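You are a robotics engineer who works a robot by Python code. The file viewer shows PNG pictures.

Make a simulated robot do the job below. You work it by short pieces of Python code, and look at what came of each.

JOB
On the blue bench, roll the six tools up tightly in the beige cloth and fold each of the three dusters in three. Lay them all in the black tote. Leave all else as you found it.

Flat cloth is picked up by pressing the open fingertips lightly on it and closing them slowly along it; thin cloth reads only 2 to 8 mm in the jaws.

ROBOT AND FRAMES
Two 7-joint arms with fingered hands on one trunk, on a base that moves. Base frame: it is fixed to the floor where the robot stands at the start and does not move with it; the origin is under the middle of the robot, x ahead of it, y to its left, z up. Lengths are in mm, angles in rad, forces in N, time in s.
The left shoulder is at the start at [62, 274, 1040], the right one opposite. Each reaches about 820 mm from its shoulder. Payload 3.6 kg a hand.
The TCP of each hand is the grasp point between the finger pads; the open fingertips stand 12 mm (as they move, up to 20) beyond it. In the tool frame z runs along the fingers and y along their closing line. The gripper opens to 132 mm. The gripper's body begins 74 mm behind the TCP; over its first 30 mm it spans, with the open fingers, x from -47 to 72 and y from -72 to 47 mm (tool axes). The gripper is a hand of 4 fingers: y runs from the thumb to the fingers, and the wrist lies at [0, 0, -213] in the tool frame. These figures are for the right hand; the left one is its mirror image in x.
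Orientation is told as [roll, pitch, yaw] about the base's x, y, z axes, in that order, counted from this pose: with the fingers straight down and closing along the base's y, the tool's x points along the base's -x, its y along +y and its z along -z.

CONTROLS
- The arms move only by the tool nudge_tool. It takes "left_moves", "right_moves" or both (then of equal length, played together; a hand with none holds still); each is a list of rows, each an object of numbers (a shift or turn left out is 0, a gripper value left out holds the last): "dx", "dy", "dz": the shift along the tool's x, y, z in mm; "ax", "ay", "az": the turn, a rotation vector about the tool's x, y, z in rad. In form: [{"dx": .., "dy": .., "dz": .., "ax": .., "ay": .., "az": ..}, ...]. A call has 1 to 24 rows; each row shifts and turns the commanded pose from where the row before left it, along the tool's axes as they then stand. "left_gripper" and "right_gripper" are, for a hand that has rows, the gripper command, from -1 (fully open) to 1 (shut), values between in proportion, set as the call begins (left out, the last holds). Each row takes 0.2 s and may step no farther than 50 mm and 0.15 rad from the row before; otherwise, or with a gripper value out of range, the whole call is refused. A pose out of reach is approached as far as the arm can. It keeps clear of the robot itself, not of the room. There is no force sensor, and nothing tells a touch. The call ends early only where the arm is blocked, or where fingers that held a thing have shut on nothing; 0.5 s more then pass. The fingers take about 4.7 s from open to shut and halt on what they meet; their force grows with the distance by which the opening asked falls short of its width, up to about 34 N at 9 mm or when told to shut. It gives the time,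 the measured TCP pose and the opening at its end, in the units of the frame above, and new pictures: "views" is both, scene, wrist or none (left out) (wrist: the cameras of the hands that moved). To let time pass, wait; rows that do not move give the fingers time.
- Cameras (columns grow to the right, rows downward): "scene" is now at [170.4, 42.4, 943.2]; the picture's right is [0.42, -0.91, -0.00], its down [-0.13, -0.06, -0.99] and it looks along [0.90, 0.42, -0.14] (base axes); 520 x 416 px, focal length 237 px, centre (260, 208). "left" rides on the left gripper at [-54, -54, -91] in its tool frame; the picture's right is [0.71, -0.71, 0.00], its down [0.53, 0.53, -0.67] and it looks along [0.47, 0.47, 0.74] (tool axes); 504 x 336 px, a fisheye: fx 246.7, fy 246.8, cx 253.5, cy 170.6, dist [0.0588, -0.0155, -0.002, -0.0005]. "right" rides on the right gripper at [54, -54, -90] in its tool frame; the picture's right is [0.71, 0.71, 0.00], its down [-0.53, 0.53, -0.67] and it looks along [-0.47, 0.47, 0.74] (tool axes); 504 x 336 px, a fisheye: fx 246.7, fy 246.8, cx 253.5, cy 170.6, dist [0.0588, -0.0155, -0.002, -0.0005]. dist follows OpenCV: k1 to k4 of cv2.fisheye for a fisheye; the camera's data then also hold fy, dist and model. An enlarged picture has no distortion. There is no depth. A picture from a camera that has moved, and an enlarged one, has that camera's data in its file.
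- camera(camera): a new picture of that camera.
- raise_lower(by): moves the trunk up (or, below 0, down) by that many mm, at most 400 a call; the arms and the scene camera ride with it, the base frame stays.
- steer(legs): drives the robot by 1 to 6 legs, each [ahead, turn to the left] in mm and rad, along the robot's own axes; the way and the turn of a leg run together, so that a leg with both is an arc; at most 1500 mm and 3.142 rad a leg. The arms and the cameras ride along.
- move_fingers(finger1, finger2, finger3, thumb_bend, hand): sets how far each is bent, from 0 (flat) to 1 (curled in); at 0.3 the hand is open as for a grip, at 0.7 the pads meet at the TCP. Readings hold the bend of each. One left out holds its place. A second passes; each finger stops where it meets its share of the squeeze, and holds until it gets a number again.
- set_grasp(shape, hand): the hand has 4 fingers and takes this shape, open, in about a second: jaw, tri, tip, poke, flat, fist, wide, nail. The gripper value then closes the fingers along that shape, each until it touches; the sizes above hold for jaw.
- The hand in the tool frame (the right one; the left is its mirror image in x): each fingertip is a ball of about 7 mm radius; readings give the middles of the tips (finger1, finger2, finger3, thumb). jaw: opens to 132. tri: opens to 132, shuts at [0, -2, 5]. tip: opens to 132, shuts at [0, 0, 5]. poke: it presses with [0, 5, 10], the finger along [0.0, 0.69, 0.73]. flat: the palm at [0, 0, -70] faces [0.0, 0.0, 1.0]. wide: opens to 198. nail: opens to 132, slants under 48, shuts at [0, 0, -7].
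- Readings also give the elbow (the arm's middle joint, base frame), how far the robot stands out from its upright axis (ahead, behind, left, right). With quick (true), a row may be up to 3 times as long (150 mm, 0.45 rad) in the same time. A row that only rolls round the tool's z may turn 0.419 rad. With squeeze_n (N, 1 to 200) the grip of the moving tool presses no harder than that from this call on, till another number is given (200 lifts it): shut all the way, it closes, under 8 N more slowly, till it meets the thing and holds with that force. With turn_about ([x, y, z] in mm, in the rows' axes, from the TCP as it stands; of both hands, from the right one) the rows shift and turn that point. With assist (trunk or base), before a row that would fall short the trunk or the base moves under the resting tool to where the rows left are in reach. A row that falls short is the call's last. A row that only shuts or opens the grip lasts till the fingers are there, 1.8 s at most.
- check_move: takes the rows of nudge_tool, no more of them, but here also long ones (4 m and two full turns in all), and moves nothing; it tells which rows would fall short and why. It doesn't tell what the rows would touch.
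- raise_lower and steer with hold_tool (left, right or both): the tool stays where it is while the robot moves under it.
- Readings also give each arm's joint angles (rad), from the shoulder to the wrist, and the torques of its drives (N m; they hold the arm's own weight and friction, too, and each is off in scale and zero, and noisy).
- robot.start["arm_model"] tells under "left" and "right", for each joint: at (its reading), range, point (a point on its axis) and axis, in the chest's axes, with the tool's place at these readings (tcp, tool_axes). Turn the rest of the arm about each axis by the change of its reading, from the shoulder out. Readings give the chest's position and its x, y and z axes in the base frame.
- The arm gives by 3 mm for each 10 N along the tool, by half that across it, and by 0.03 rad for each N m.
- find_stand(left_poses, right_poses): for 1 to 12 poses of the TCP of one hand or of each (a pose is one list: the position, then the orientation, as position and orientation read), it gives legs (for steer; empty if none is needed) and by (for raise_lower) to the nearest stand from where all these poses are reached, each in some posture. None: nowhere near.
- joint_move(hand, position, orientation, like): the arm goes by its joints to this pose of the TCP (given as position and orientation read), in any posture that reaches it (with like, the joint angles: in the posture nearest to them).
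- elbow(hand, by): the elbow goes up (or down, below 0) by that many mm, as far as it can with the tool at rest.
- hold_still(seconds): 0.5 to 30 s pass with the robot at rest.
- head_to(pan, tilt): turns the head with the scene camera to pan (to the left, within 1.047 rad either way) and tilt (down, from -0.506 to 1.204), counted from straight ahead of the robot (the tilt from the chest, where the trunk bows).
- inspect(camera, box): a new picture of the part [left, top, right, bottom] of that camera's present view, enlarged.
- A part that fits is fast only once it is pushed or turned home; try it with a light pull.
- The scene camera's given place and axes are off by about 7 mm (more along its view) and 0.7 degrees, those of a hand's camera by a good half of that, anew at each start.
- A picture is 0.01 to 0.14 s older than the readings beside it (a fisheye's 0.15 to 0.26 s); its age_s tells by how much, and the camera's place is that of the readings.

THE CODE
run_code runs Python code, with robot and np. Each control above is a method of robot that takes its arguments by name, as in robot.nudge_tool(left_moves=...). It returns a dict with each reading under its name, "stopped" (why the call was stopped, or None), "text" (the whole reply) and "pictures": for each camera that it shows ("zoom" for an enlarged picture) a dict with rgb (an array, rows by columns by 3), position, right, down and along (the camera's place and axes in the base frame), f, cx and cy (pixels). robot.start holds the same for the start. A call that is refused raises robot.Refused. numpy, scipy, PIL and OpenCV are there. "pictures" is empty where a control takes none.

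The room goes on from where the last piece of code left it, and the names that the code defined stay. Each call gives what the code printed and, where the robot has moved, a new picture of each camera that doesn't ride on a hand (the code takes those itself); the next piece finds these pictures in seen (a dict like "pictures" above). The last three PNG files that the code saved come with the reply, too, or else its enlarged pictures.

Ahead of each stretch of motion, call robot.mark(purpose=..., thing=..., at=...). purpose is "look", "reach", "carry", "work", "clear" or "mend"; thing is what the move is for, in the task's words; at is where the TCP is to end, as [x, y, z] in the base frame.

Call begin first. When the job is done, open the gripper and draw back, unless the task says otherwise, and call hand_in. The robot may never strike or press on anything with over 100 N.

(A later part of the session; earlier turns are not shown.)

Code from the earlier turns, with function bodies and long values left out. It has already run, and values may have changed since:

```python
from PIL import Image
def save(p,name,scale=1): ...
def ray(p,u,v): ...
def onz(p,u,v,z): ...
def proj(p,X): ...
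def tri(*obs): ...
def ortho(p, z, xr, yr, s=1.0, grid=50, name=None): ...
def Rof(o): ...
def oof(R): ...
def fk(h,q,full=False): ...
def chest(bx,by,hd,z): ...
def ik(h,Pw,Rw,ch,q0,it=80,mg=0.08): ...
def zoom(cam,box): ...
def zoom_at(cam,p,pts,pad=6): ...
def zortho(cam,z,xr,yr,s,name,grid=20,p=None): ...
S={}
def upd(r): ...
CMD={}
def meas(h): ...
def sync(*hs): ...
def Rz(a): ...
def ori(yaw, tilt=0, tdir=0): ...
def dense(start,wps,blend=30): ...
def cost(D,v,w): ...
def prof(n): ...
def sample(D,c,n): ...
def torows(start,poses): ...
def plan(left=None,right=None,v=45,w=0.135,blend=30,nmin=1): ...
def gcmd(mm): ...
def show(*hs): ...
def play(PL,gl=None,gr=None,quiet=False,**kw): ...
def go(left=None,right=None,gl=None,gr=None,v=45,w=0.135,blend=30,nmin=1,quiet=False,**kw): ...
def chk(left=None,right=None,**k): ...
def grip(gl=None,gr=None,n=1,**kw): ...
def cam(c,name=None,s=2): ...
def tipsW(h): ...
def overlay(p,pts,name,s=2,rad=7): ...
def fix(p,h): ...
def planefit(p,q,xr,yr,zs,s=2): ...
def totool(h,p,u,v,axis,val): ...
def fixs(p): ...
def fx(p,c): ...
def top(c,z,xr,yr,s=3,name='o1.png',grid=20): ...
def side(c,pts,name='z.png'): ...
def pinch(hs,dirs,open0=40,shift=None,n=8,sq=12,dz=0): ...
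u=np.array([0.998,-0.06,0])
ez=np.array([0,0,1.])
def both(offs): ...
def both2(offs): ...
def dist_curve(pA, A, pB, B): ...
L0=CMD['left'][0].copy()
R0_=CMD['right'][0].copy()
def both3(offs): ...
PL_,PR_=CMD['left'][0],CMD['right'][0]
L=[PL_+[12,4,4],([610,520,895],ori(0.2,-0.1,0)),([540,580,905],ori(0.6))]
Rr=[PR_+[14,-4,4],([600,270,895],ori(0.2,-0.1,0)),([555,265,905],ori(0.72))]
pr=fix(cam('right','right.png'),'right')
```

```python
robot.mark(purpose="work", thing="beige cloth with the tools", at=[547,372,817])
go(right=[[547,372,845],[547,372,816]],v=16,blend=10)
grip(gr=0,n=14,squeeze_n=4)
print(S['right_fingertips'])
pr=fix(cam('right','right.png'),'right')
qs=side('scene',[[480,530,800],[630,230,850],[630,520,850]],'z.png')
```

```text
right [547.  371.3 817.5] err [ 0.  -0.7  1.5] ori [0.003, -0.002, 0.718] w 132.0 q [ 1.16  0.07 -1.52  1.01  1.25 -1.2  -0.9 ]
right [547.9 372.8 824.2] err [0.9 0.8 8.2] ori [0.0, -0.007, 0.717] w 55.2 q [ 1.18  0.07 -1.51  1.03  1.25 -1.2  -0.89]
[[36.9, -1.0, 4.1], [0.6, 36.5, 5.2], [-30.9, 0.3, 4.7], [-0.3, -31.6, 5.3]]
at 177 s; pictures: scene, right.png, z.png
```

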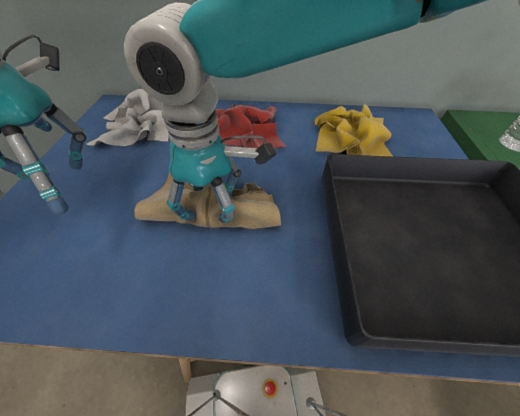

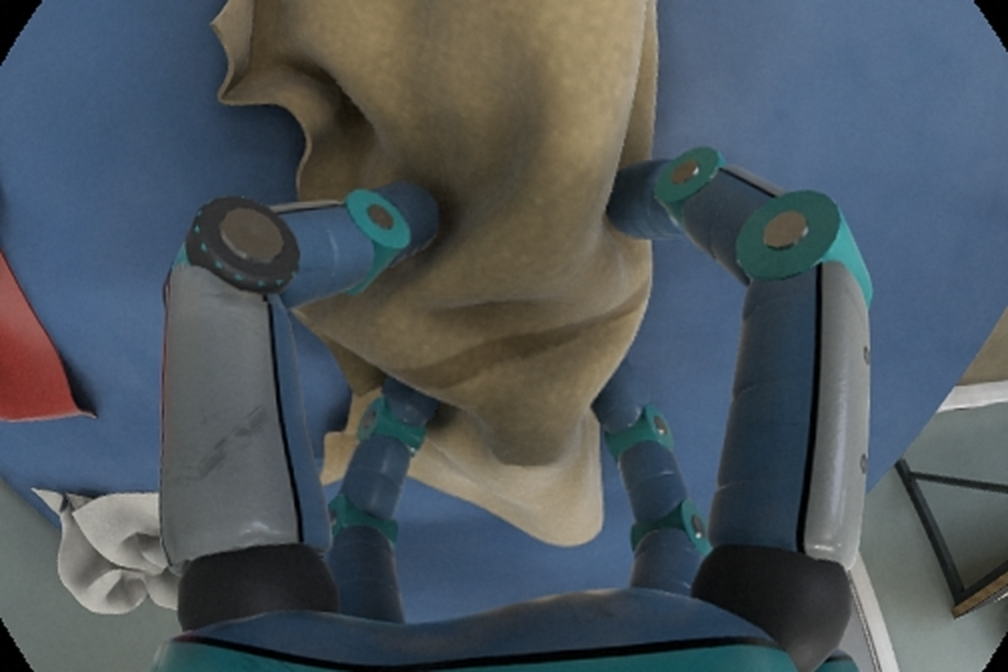

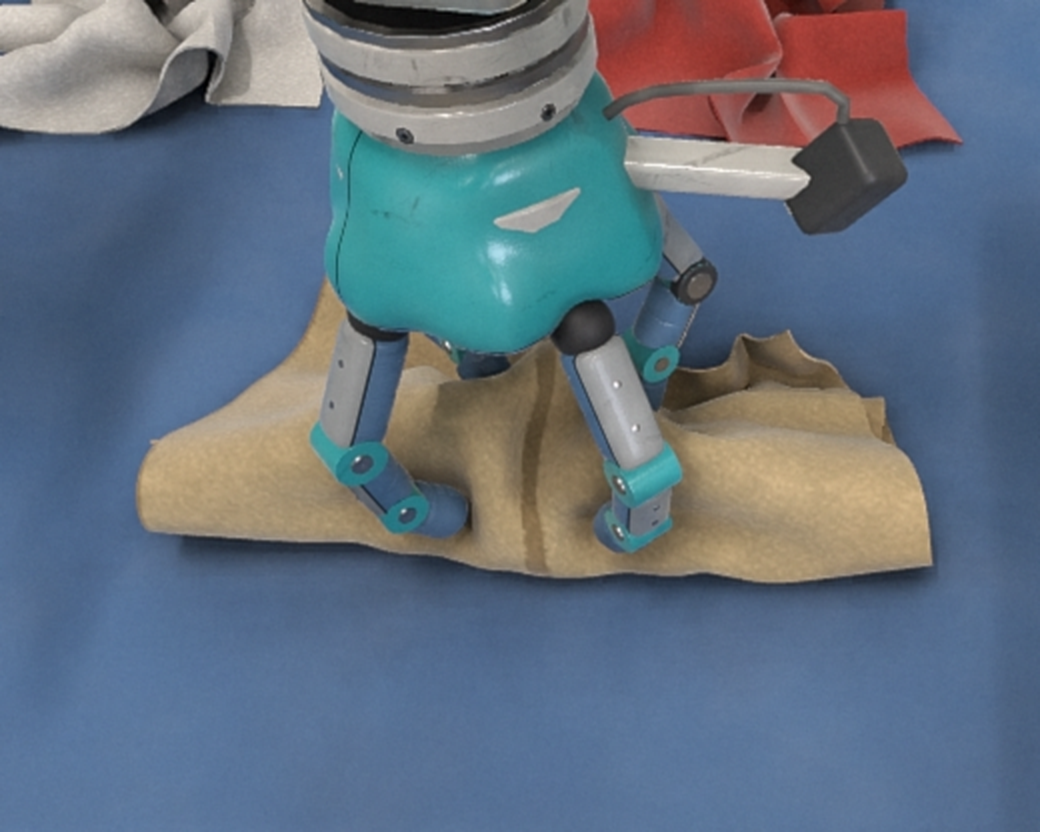

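```python
go(right=[[547,372,821]],gr=106,nmin=9,squeeze_n=200)
print(S['right_fingertips'])
pr=fix(cam('right','right.png'),'right')
ortho(pr,810,(470,630),(290,520),4.5,grid=10,name='o1.png')
qs=side('scene',[[480,530,800],[630,230,850],[630,520,850]],'z.png')
```

```text
right [547.5 371.5 822.1] err [ 0.5 -0.5  1.1] ori [0.004, -0.002, 0.717] w 106.0 q [ 1.17  0.08 -1.51  1.03  1.25 -1.2  -0.89]
[[60.5, -0.3, 5.3], [-0.9, 60.7, 4.7], [-59.9, 0.2, 5.0], [0.1, -60.2, 5.4]]
at 180 s; pictures: scene, right.png, o1.png, z.png
```

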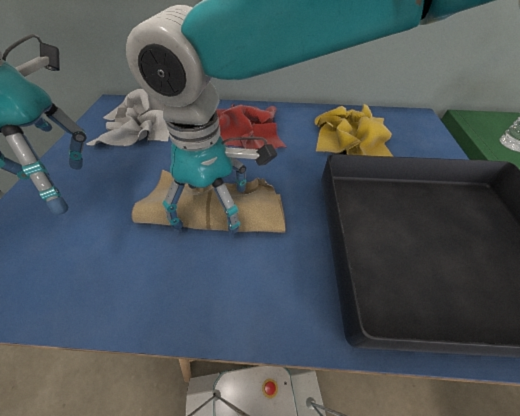

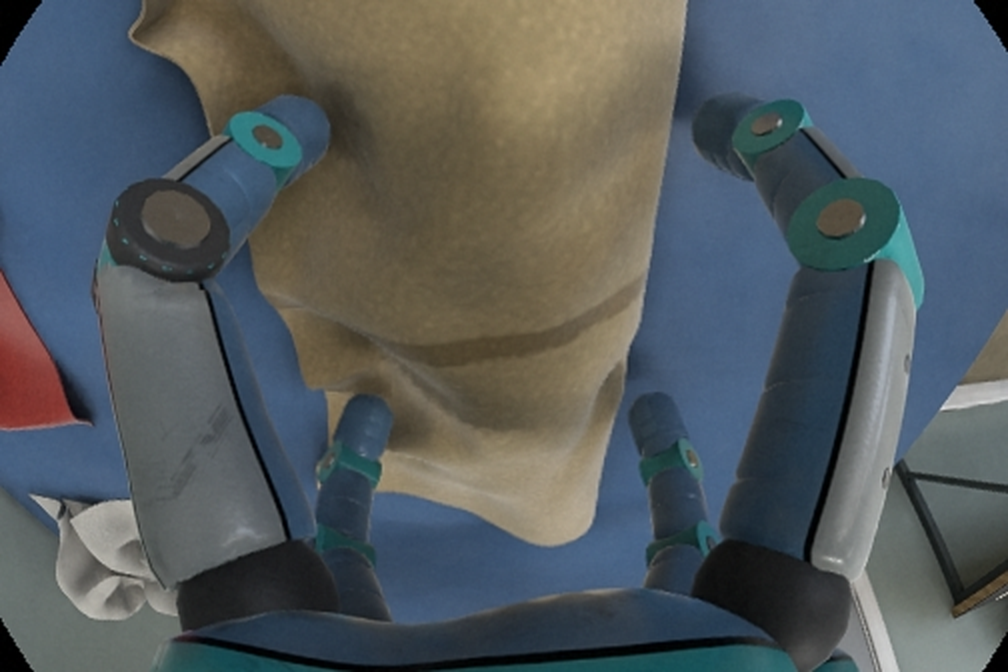

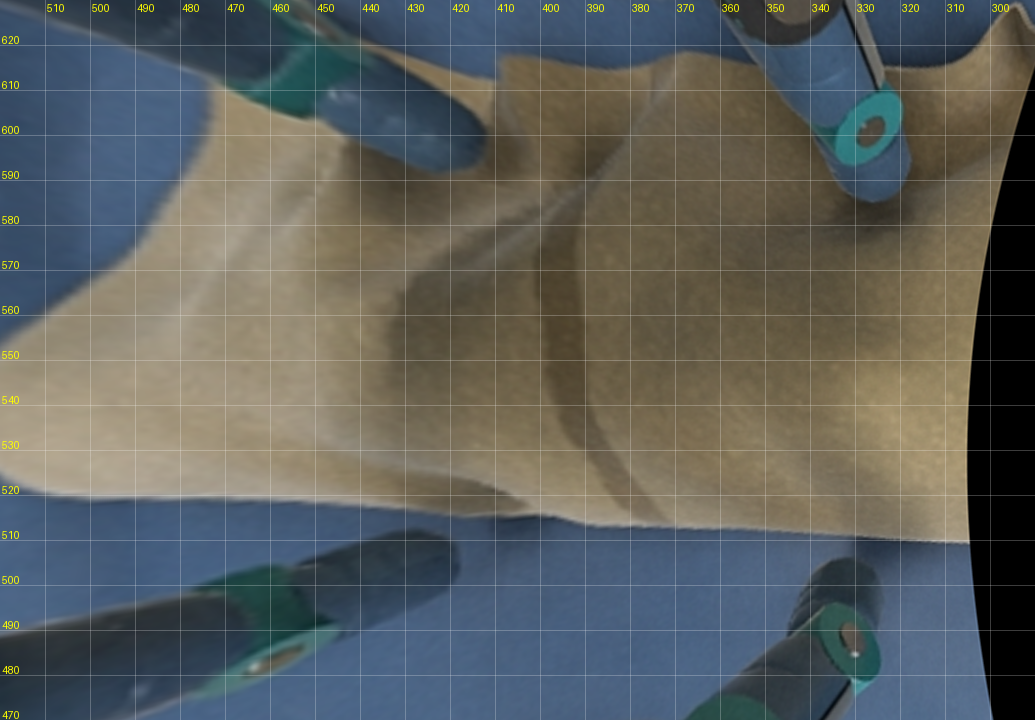

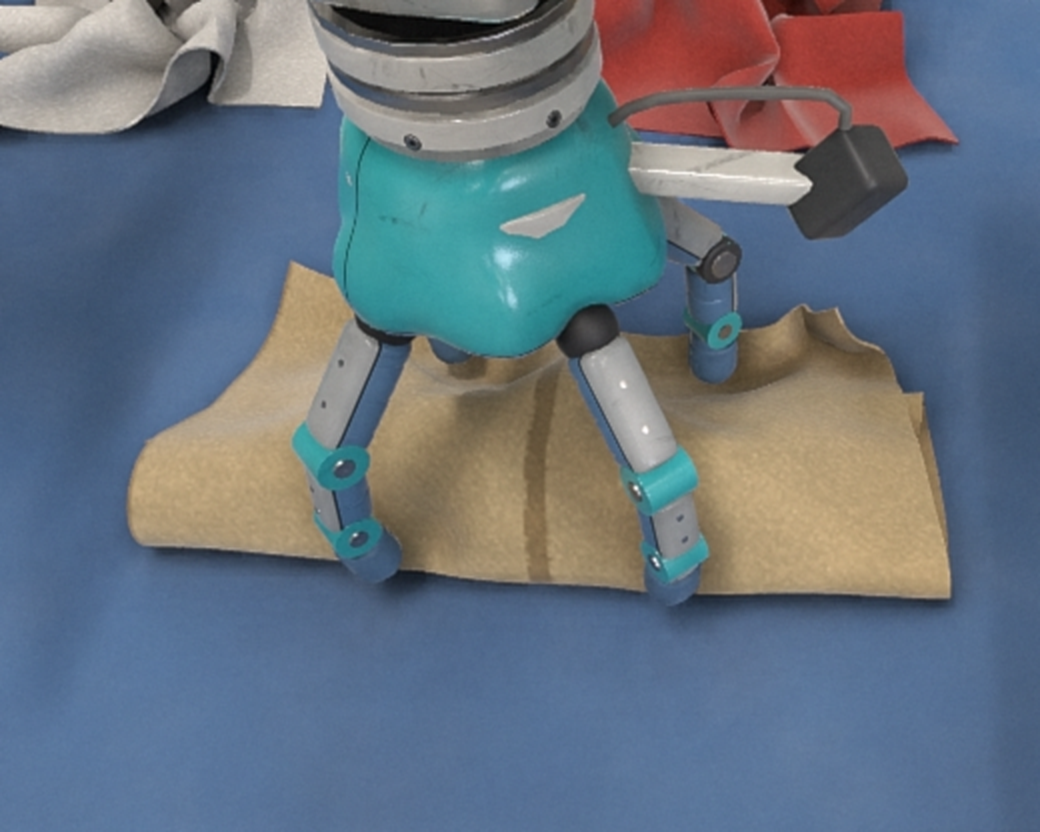

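```python
robot.mark(purpose="look", thing="the tools inside the beige cloth", at=[562,640,848])
L=[([562,640,848],ori(2.28,0.48,-1.65))]
chk(left=L)
go(left=L,gl=110,v=40)
pl=fix(cam('left','left.png'),'left')
ql=side('left',[[500,500,795],[620,500,795],[500,500,850],[620,500,850]],'z.png')
```

```text
15 every row is in reach
left fingertips at the last pose, as now bent (base frame): [[500.0, 709.0, 825.0], [548.0, 626.0, 851.0], [626.0, 578.0, 888.0], [578.0, 648.0, 838.0]]
left [563.8 639.2 849. ] err [ 1.8 -0.8  1. ] ori [0.356, 0.335, 2.344] w 109.6 q [ 0.88  0.86 -1.21  1.12 -1.26  1.11  0.76]
at 184 s; pictures: scene, left.png, z.png
```

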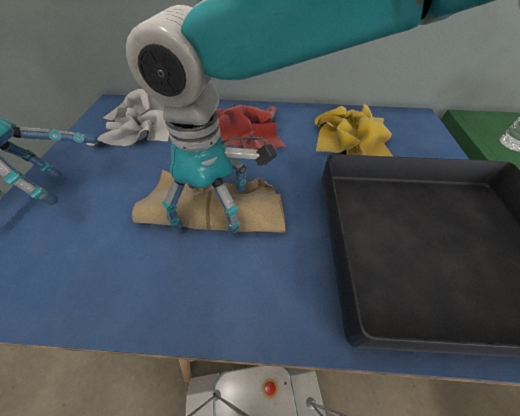

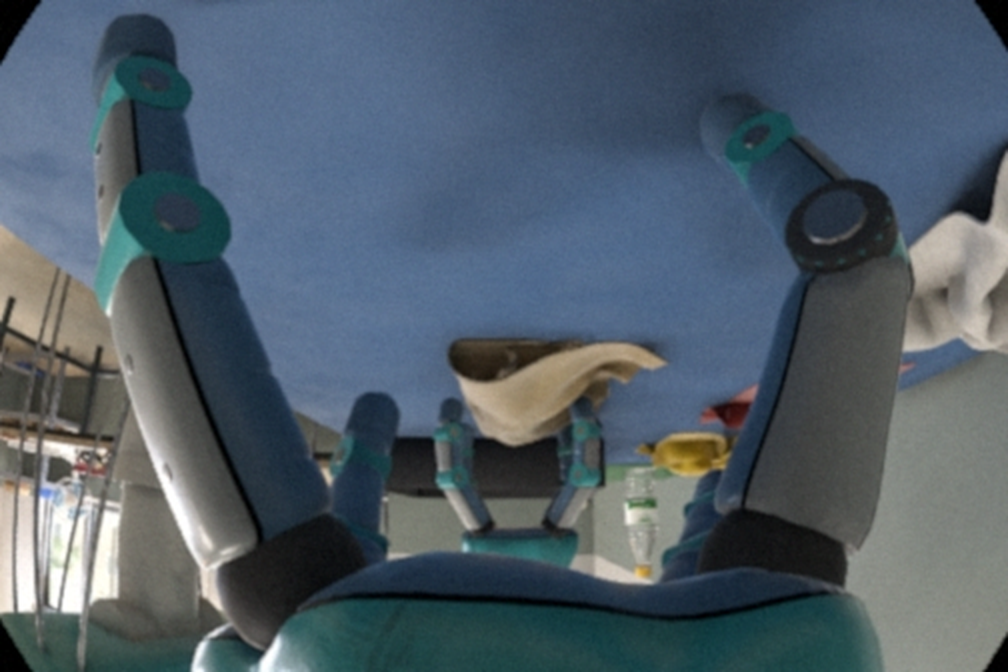

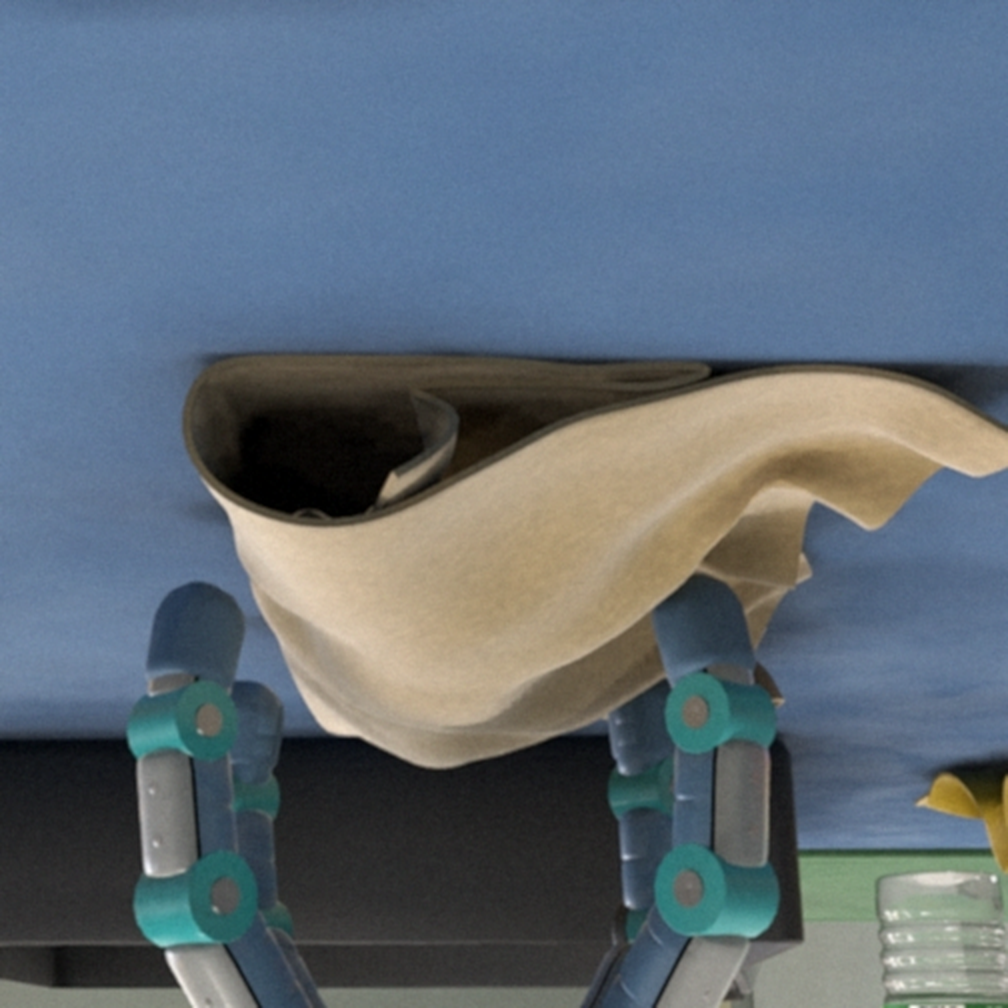

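```python
def endview(name='z.png',pts=[[510,500,800],[605,500,800],[510,500,835],[605,500,835]],g=0.55):
    p=fix(cam('left'),'left'); q=fix(zoom_at('left',p,pts,pad=4),'left')
    im=((q['rgb']/255.)**g*255).astype(np.uint8)[::-1,::-1]
    Image.fromarray(im).resize((1008,1008),Image.LANCZOS).save(name); return q
qe=endview()
print(onz(ql,210/2,360/2,802),onz(ql,710/2,372/2,805),onz(ql,415/2,390/2,806))
```

```text
[519.933 500.777 802.   ] [590.323 499.019 805.   ] [548.873 497.249 806.   ]
at 184 s; pictures: z.png
```

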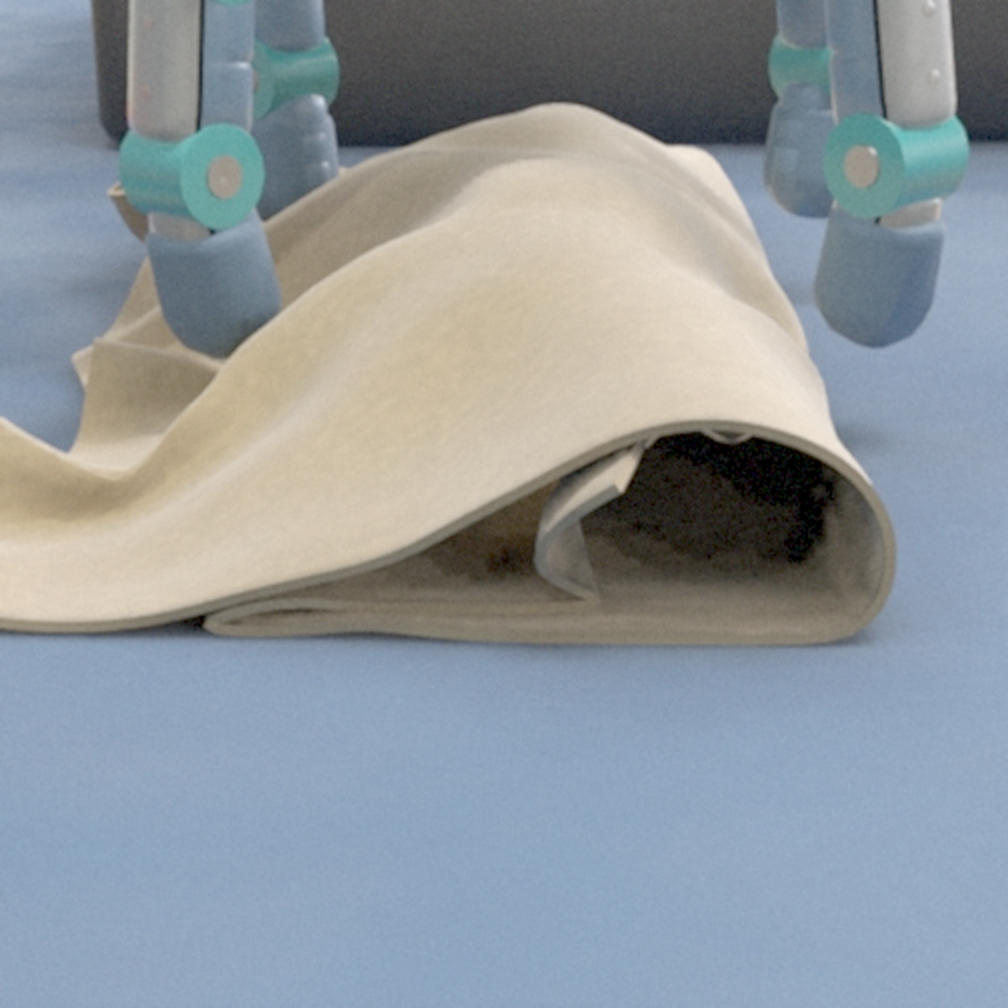

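```python
robot.mark(purpose="work", thing="beige cloth with the tools", at=[550,372,810])
go(right=[[551,372,809.5]],gr=114,v=6,nmin=3)
print(S['right_fingertips'])
grip(gr=84,n=4,squeeze_n=15)
print(S['right_fingertips'])
qe=endview('z.png',g=0.7)
pr=fix(cam('right','right.png'),'right')
```

```text
right [550.8 371.6 810.4] err [-0.2 -0.4  0.9] ori [0.002, -0.002, 0.717] w 110.8 q [ 1.15  0.05 -1.52  0.97  1.25 -1.18 -0.93]
[[63.8, -0.2, 5.6], [-0.6, 63.5, 5.0], [-64.5, 0.0, 4.6], [-0.2, -63.1, 5.2]]
right [551.  371.9 811. ] err [ 0.  -0.1  1.5] ori [0.002, -0.004, 0.717] w 62.8 q [ 1.15  0.05 -1.52  0.97  1.25 -1.18 -0.92]
[[34.4, -0.2, 4.6], [-0.1, 33.6, 4.9], [-35.5, 0.0, 4.9], [-0.4, -41.9, 5.0]]
at 187 s; pictures: scene, z.png, right.png
```

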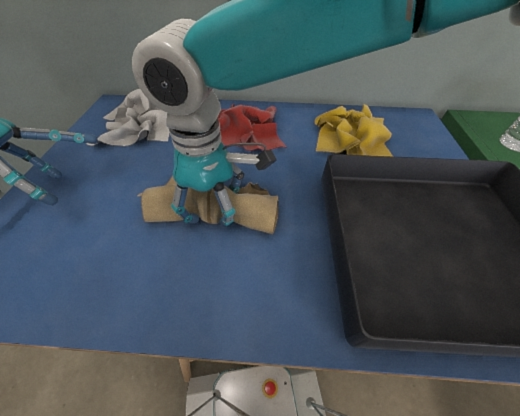

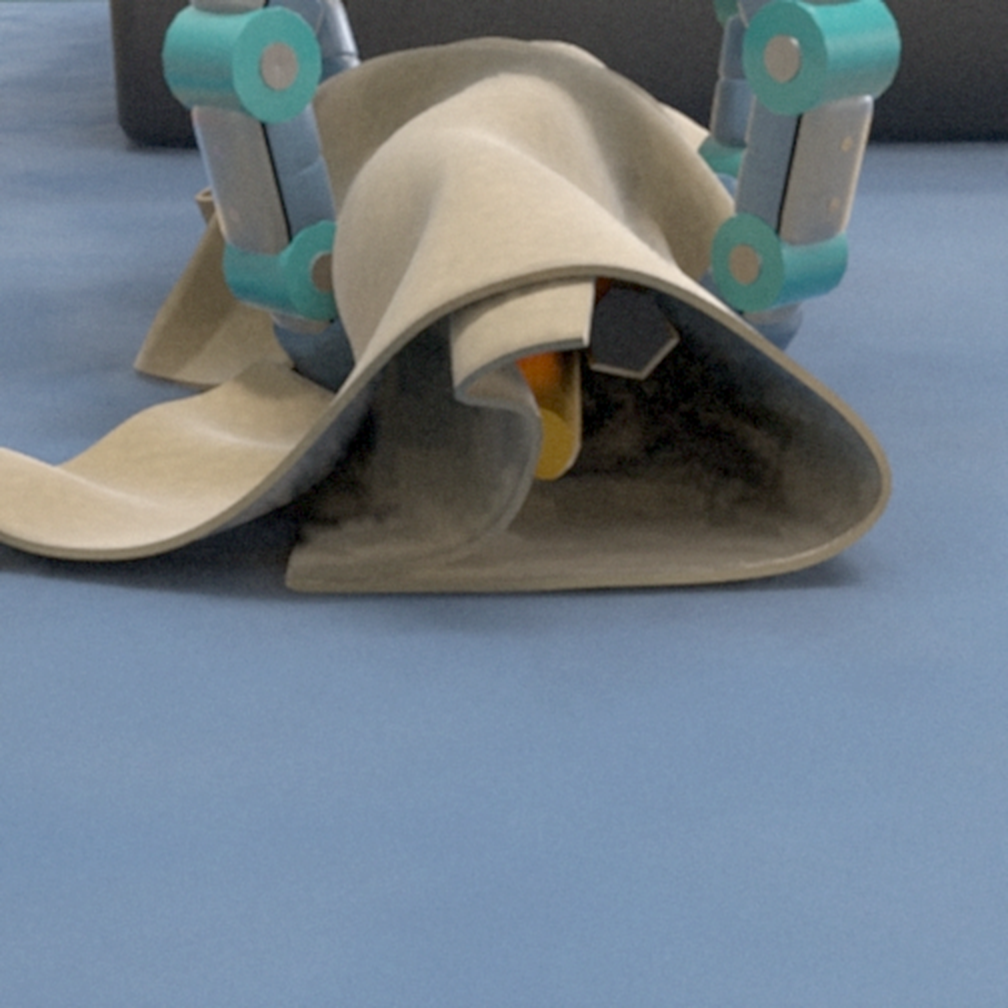

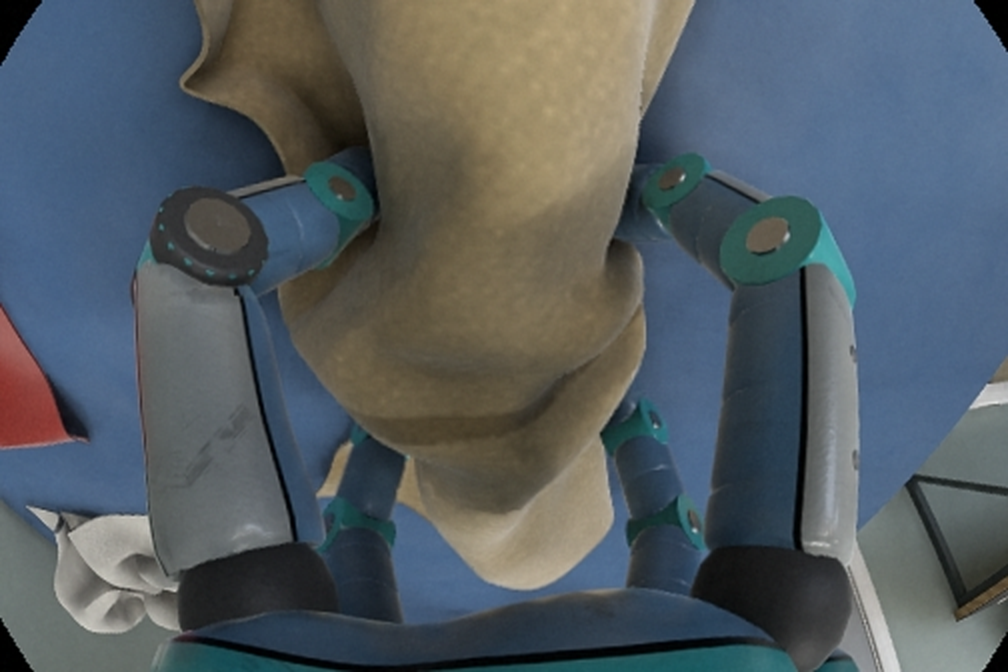

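```python
robot.mark(purpose="mend", thing="beige cloth", at=[560,300,900])
grip(gr=112,n=3,squeeze_n=200)
go(right=[[551,372,870],([575,280,900],ori(0.72))],v=35)
qe=endview('z2.png',g=0.7)
pr=fix(cam('right','right.png'),'right')
qs=side('scene',[[480,530,800],[630,230,850],[630,520,850]],'z.png')
```

```text
right [550.8 371.8 810.6] err [-0.2 -0.2  1.1] ori [0.002, -0.002, 0.717] w 112.2 q [ 1.15  0.05 -1.52  0.97  1.25 -1.18 -0.93]
right [575.  279.1 901.1] err [ 0.  -0.9  1.1] ori [0.007, 0.002, 0.714] w 112.2 q [ 1.24  0.46 -1.46  1.48  1.32 -1.3  -0.84]
at 190 s; pictures: scene, z2.png, right.png, z.png
```

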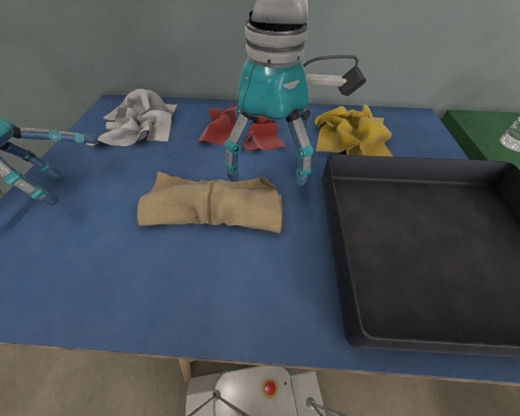

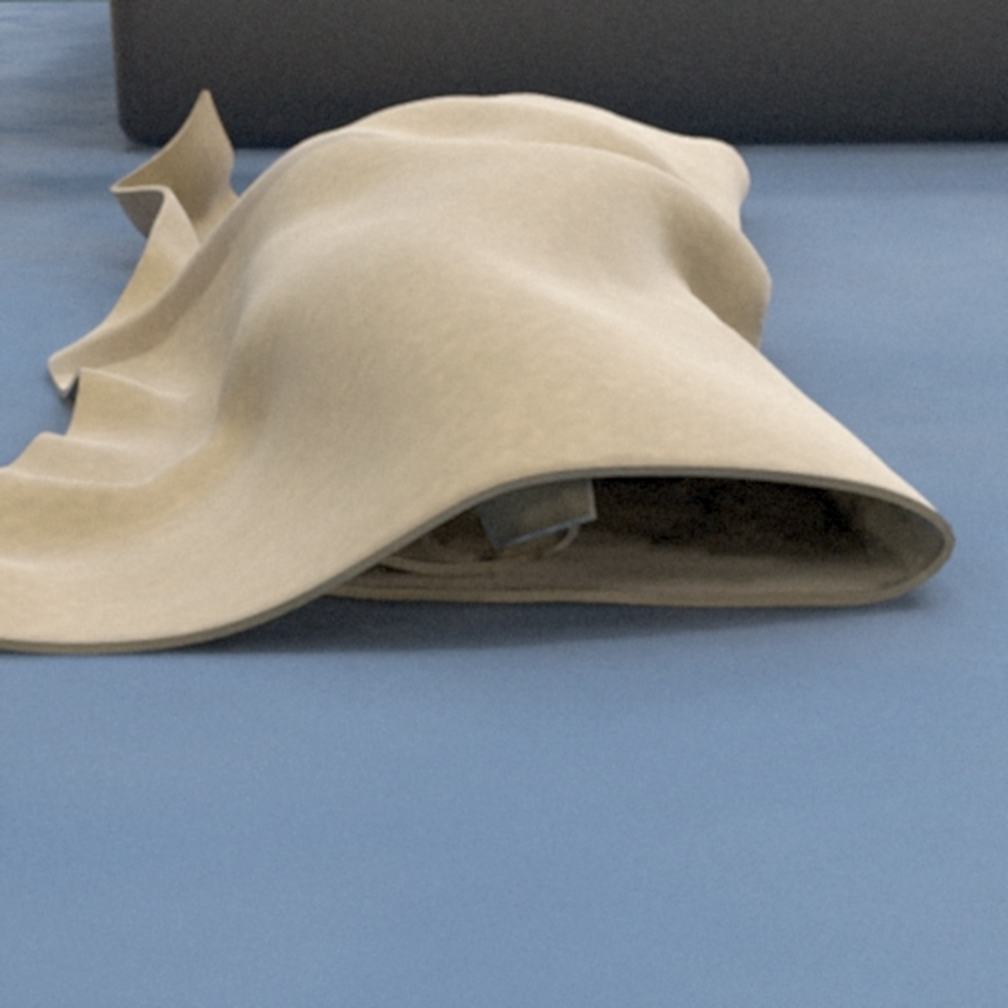

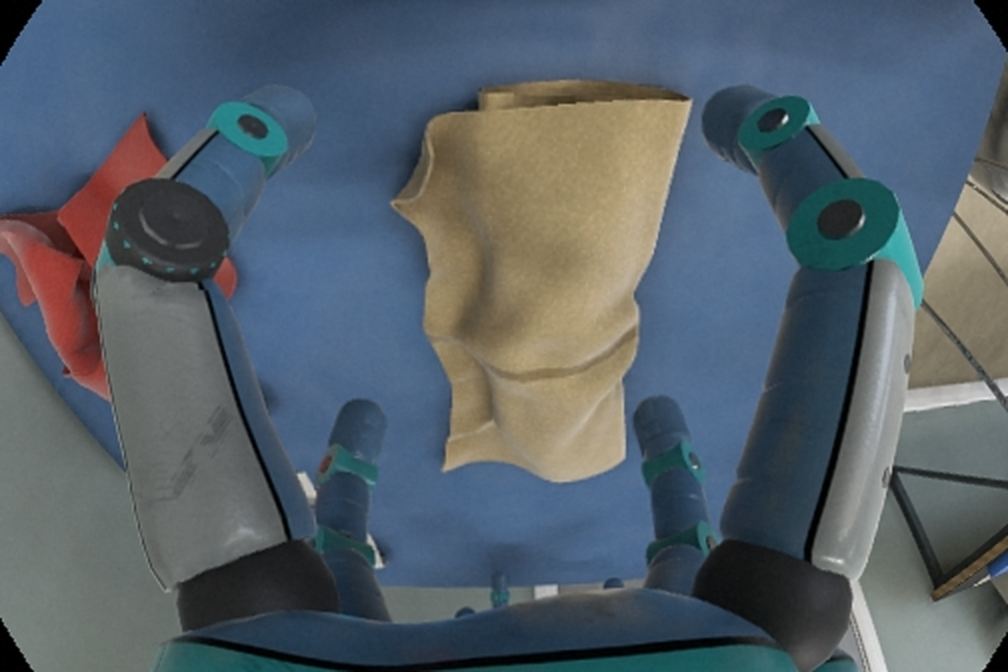

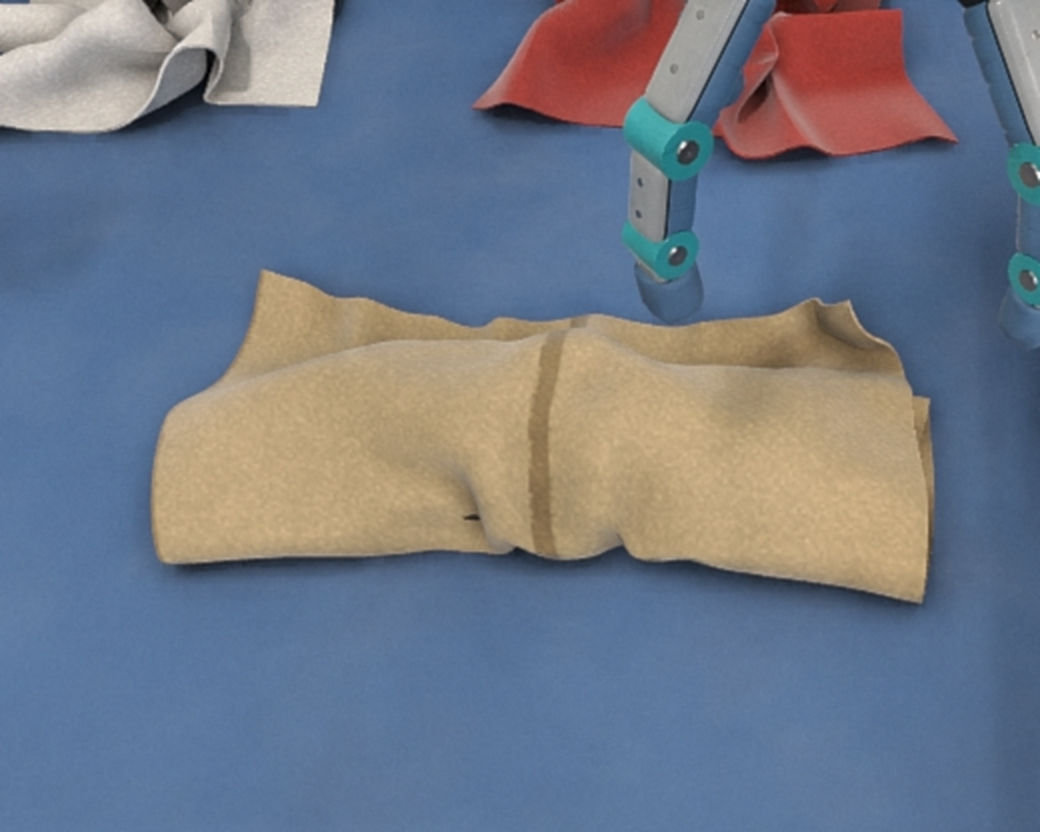

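```python
pl=fix(cam('left'),'left')
print('R corner a',tri((pr,392/2,204/2),(qe,(1008-112)/2,(1008-187)/2)), tri((pr,427/2,135/2),(qe,(1008-205)/2,(1008-90)/2)))
print(tri((qs,818/2,299/2),(pr,392/2,204/2)),tri((qs,850/2,302/2),(pr,427/2,135/2)))
ql=side('left',[[560,500,795],[660,500,795],[560,500,850],[660,500,850]],'z.png')
qr=side('right',[[580,250,795],[660,250,795],[580,320,850],[660,320,850]],'z2.png')
print('L corner',tri((qs,263/2,270/2),(pr,443/2,471/2)))
ortho(pr,805,(480,660),(220,520),3.4,grid=10,name='o1.png')
```

```text
R corner a (array([623.3, 289.2, 815.1]), [0.3, 0.3]) (array([605.2, 258.6, 827.7]), [2.5, 2.5])
(array([626.6, 294.3, 802.8]), [0.8, 0.8]) (array([610.2, 273.7, 809.8]), [9.9, 9.9])
L corner (array([639.4, 502.2, 801.1]), [1.7, 1.7])
at 190 s; pictures: z.png, z2.png, o1.png
```

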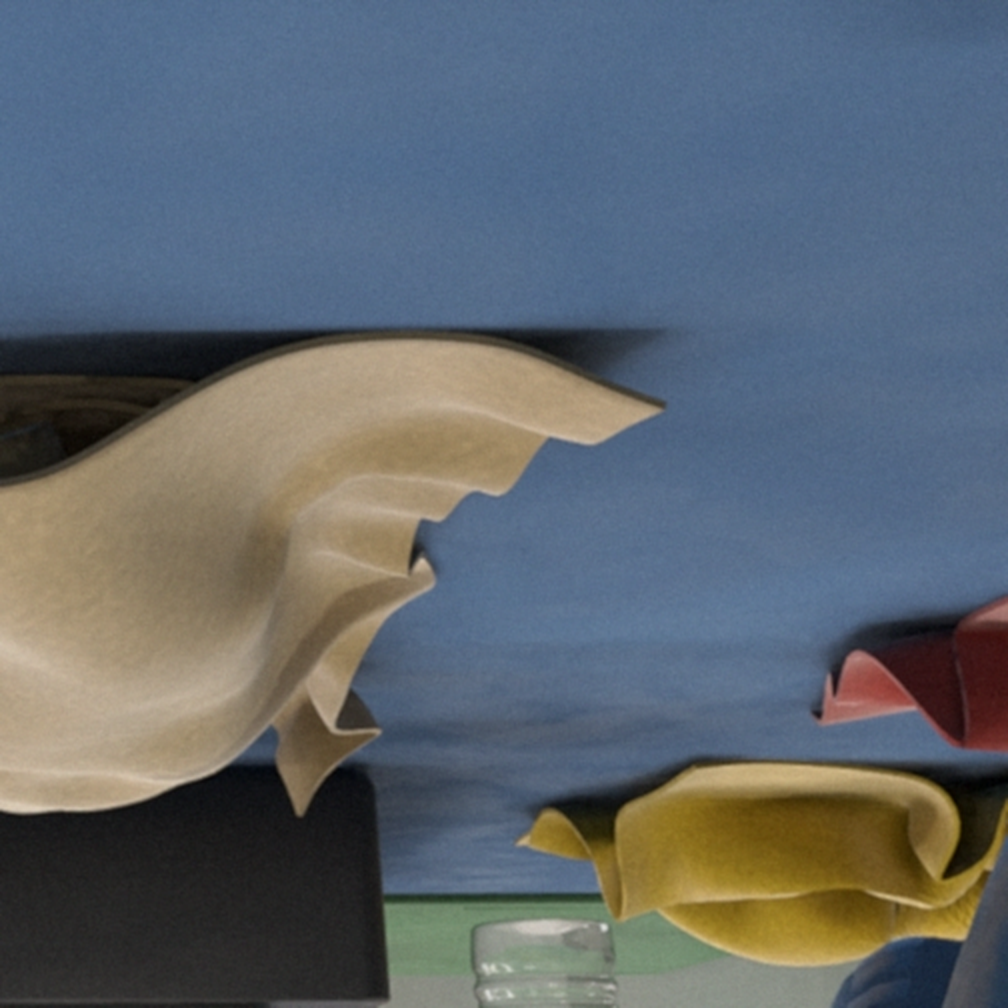

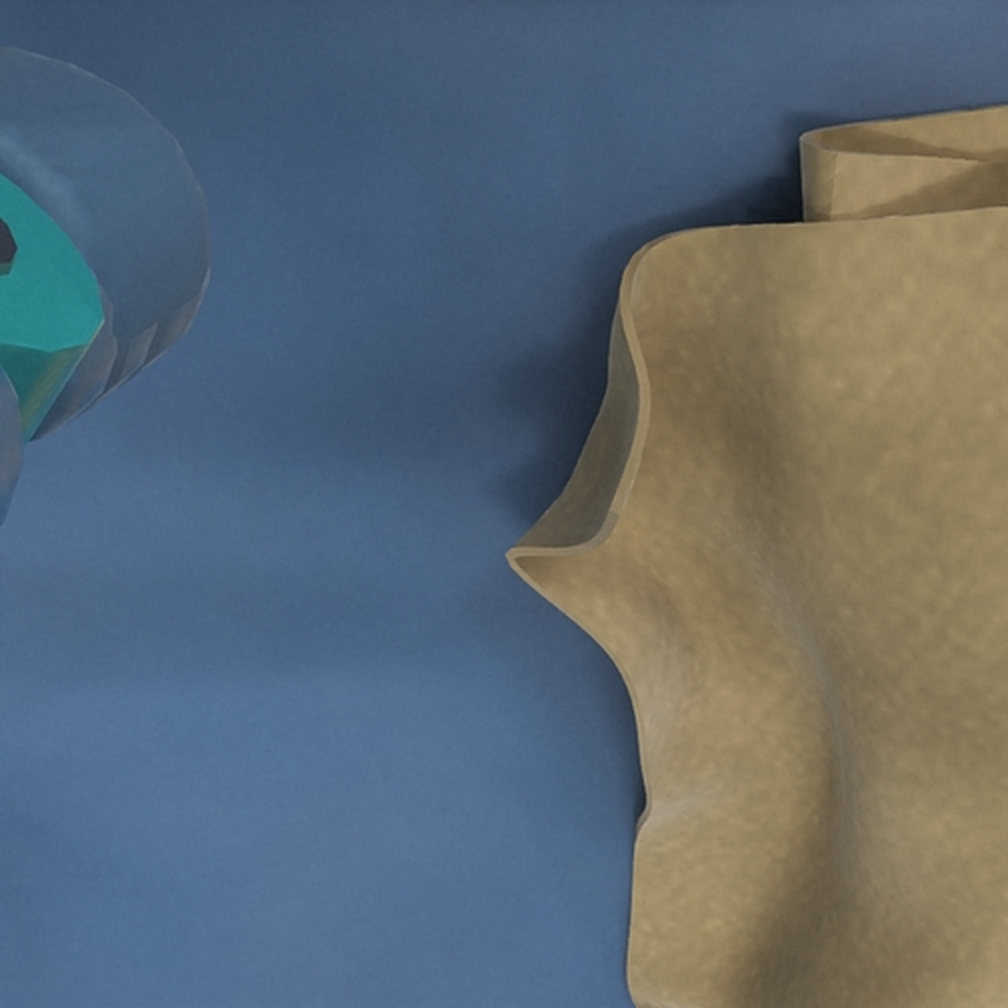

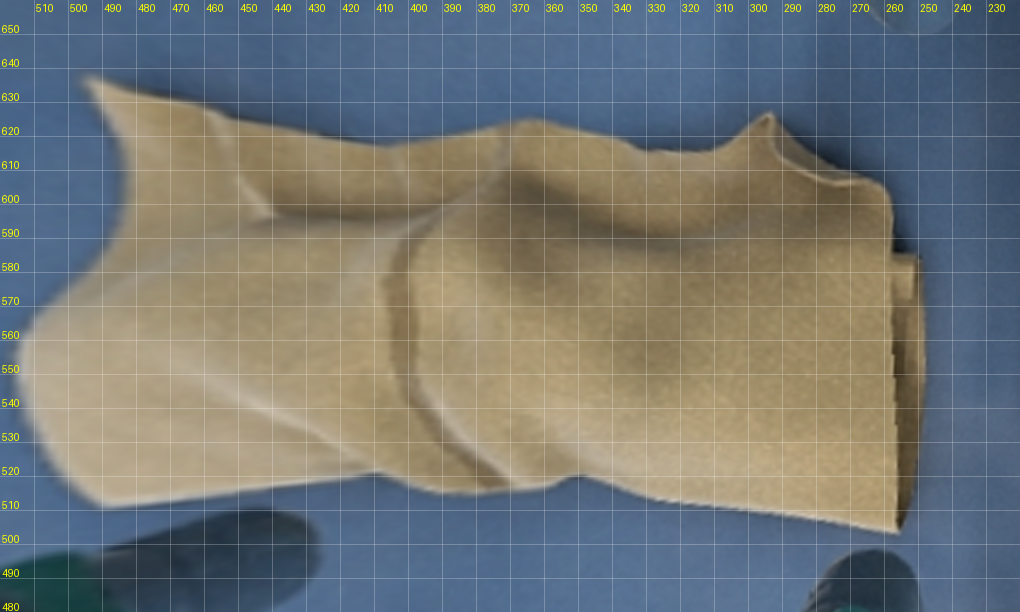

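```python
robot.mark(purpose="mend", thing="beige cloth", at=[612,283,812])
upd(robot.set_grasp(shape='tip',hand='right'))
L=[([590,560,895],ori(0.9,0.1,-1.6)),([620,478,890],ori(-0.42)),[620,478,860]]
Rr=[([612,283,895],ori(0.35)),[612,283,858]]
go(left=L,right=Rr,gl=32,gr=36,v=40)
pl=fix(cam('left','left.png'),'left');pr=fix(cam('right','right.png'),'right')
a=ortho(pl,804,(560,670),(420,530),5,grid=10); b=ortho(pr,802,(560,670),(225,335),5,grid=10)
Image.fromarray(np.hstack([a,b])).save('o1.png')
```

```text
left [621.3 477.5 860.3] err [ 1.3 -0.5  0.3] ori [-0.005, 0.004, -0.422] w 31.4 q [ 1.22  0.4  -1.5   1.07 -1.72  1.19 -1.22]
right [611.4 282.3 858.3] err [-0.6 -0.7  0.3] ori [0.002, 0.0, 0.353] w 37.0 q [ 1.18  0.36 -1.46  1.21  1.31 -1.24 -0.65]
at 196 s; pictures: scene, left.png, right.png, o1.png
```

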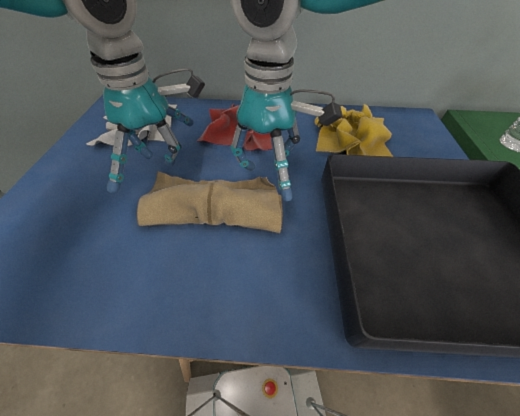

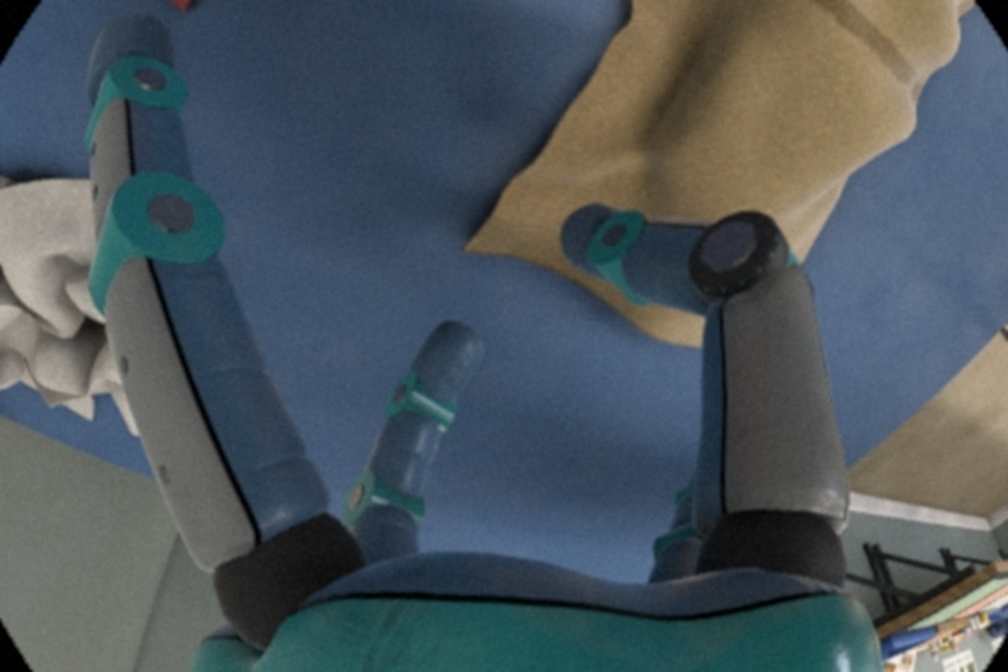

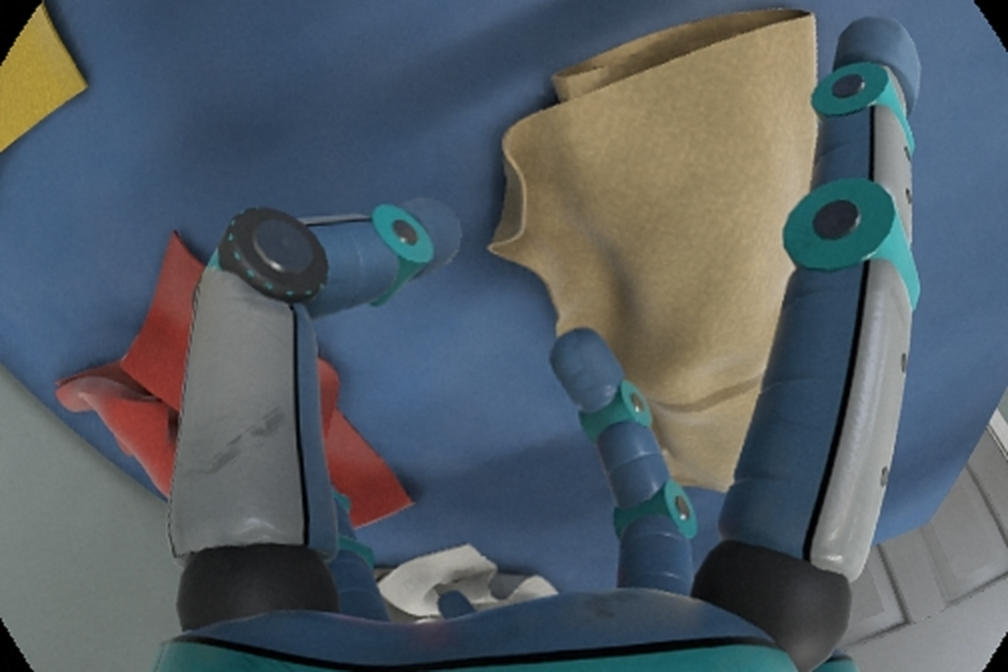

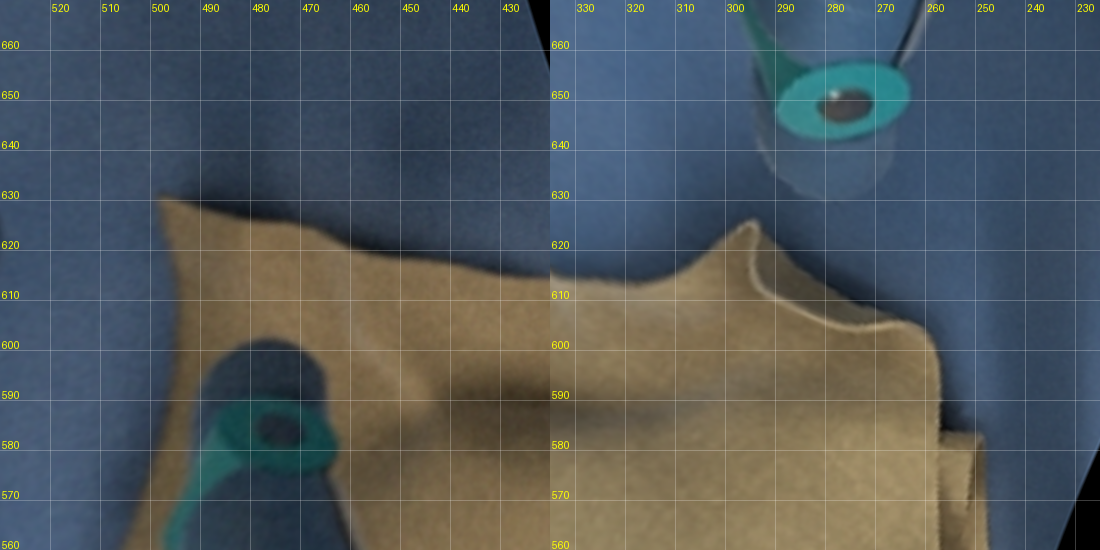

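```python
yl,yr=-0.38,0.3
dl=np.array([-np.sin(yl),np.cos(yl),0]); dr=np.array([-np.sin(yr),np.cos(yr),0])
cl=np.array([615,467.5,813]); cr=np.array([607.5,285,809])
go(left=[(cl+[0,0,18],ori(yl)),cl],right=[(cr+[0,0,18],ori(yr)),cr],v=14,blend=5)
pinch(['left','right'],dict(left=-dl*0.7,right=dr*0.4),open0=34,n=7)
L0=CMD['left'][0].copy(); L0[2]=814; R0_=CMD['right'][0].copy(); R0_[2]=810
go(**both([(-1,20),(-10,55)]),v=18,blend=15)
cam('left','left.png');cam('right','right.png')
qs=side('scene',[[480,530,800],[630,230,880],[630,520,880]],'z.png')
```

```text
left [615.8 466.7 815.4] err [ 0.8 -0.8  2.4] ori [-0.002, 0.0, -0.382] w 31.8 q [ 1.16  0.31 -1.52  0.94 -1.75  1.12 -1.22]
right [606.7 284.2 810. ] err [-0.8 -0.8  1. ] ori [0.003, 0.003, 0.3] w 37.2 q [ 1.11  0.28 -1.48  1.06  1.27 -1.17 -0.66]
left [612.5 456.9 816.7] err [ 1.4 -0.8  3.7] ori [-0.002, -0.002, -0.382] w 0.0 q [ 1.16  0.3  -1.52  0.95 -1.75  1.12 -1.19]
right [605.1 290.9 811.3] err [-0.6  0.2  2.3] ori [0.003, 0.002, 0.3] w 0.0 q [ 1.12  0.26 -1.48  1.05  1.27 -1.17 -0.66]
left [602.8 457.7 870.2] err [ 1.7 -0.6  1.2] ori [-0.004, -0.002, -0.382] w 0.0 q [ 1.23  0.43 -1.51  1.2  -1.74  1.2  -1.06]
right [595.5 290.9 865.5] err [-0.2 -0.4  0.5] ori [0.005, 0.005, 0.298] w 0.0 q [ 1.19  0.36 -1.46  1.27  1.3  -1.26 -0.54]
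at 201 s; pictures: scene, left.png, right.png, z.png
```

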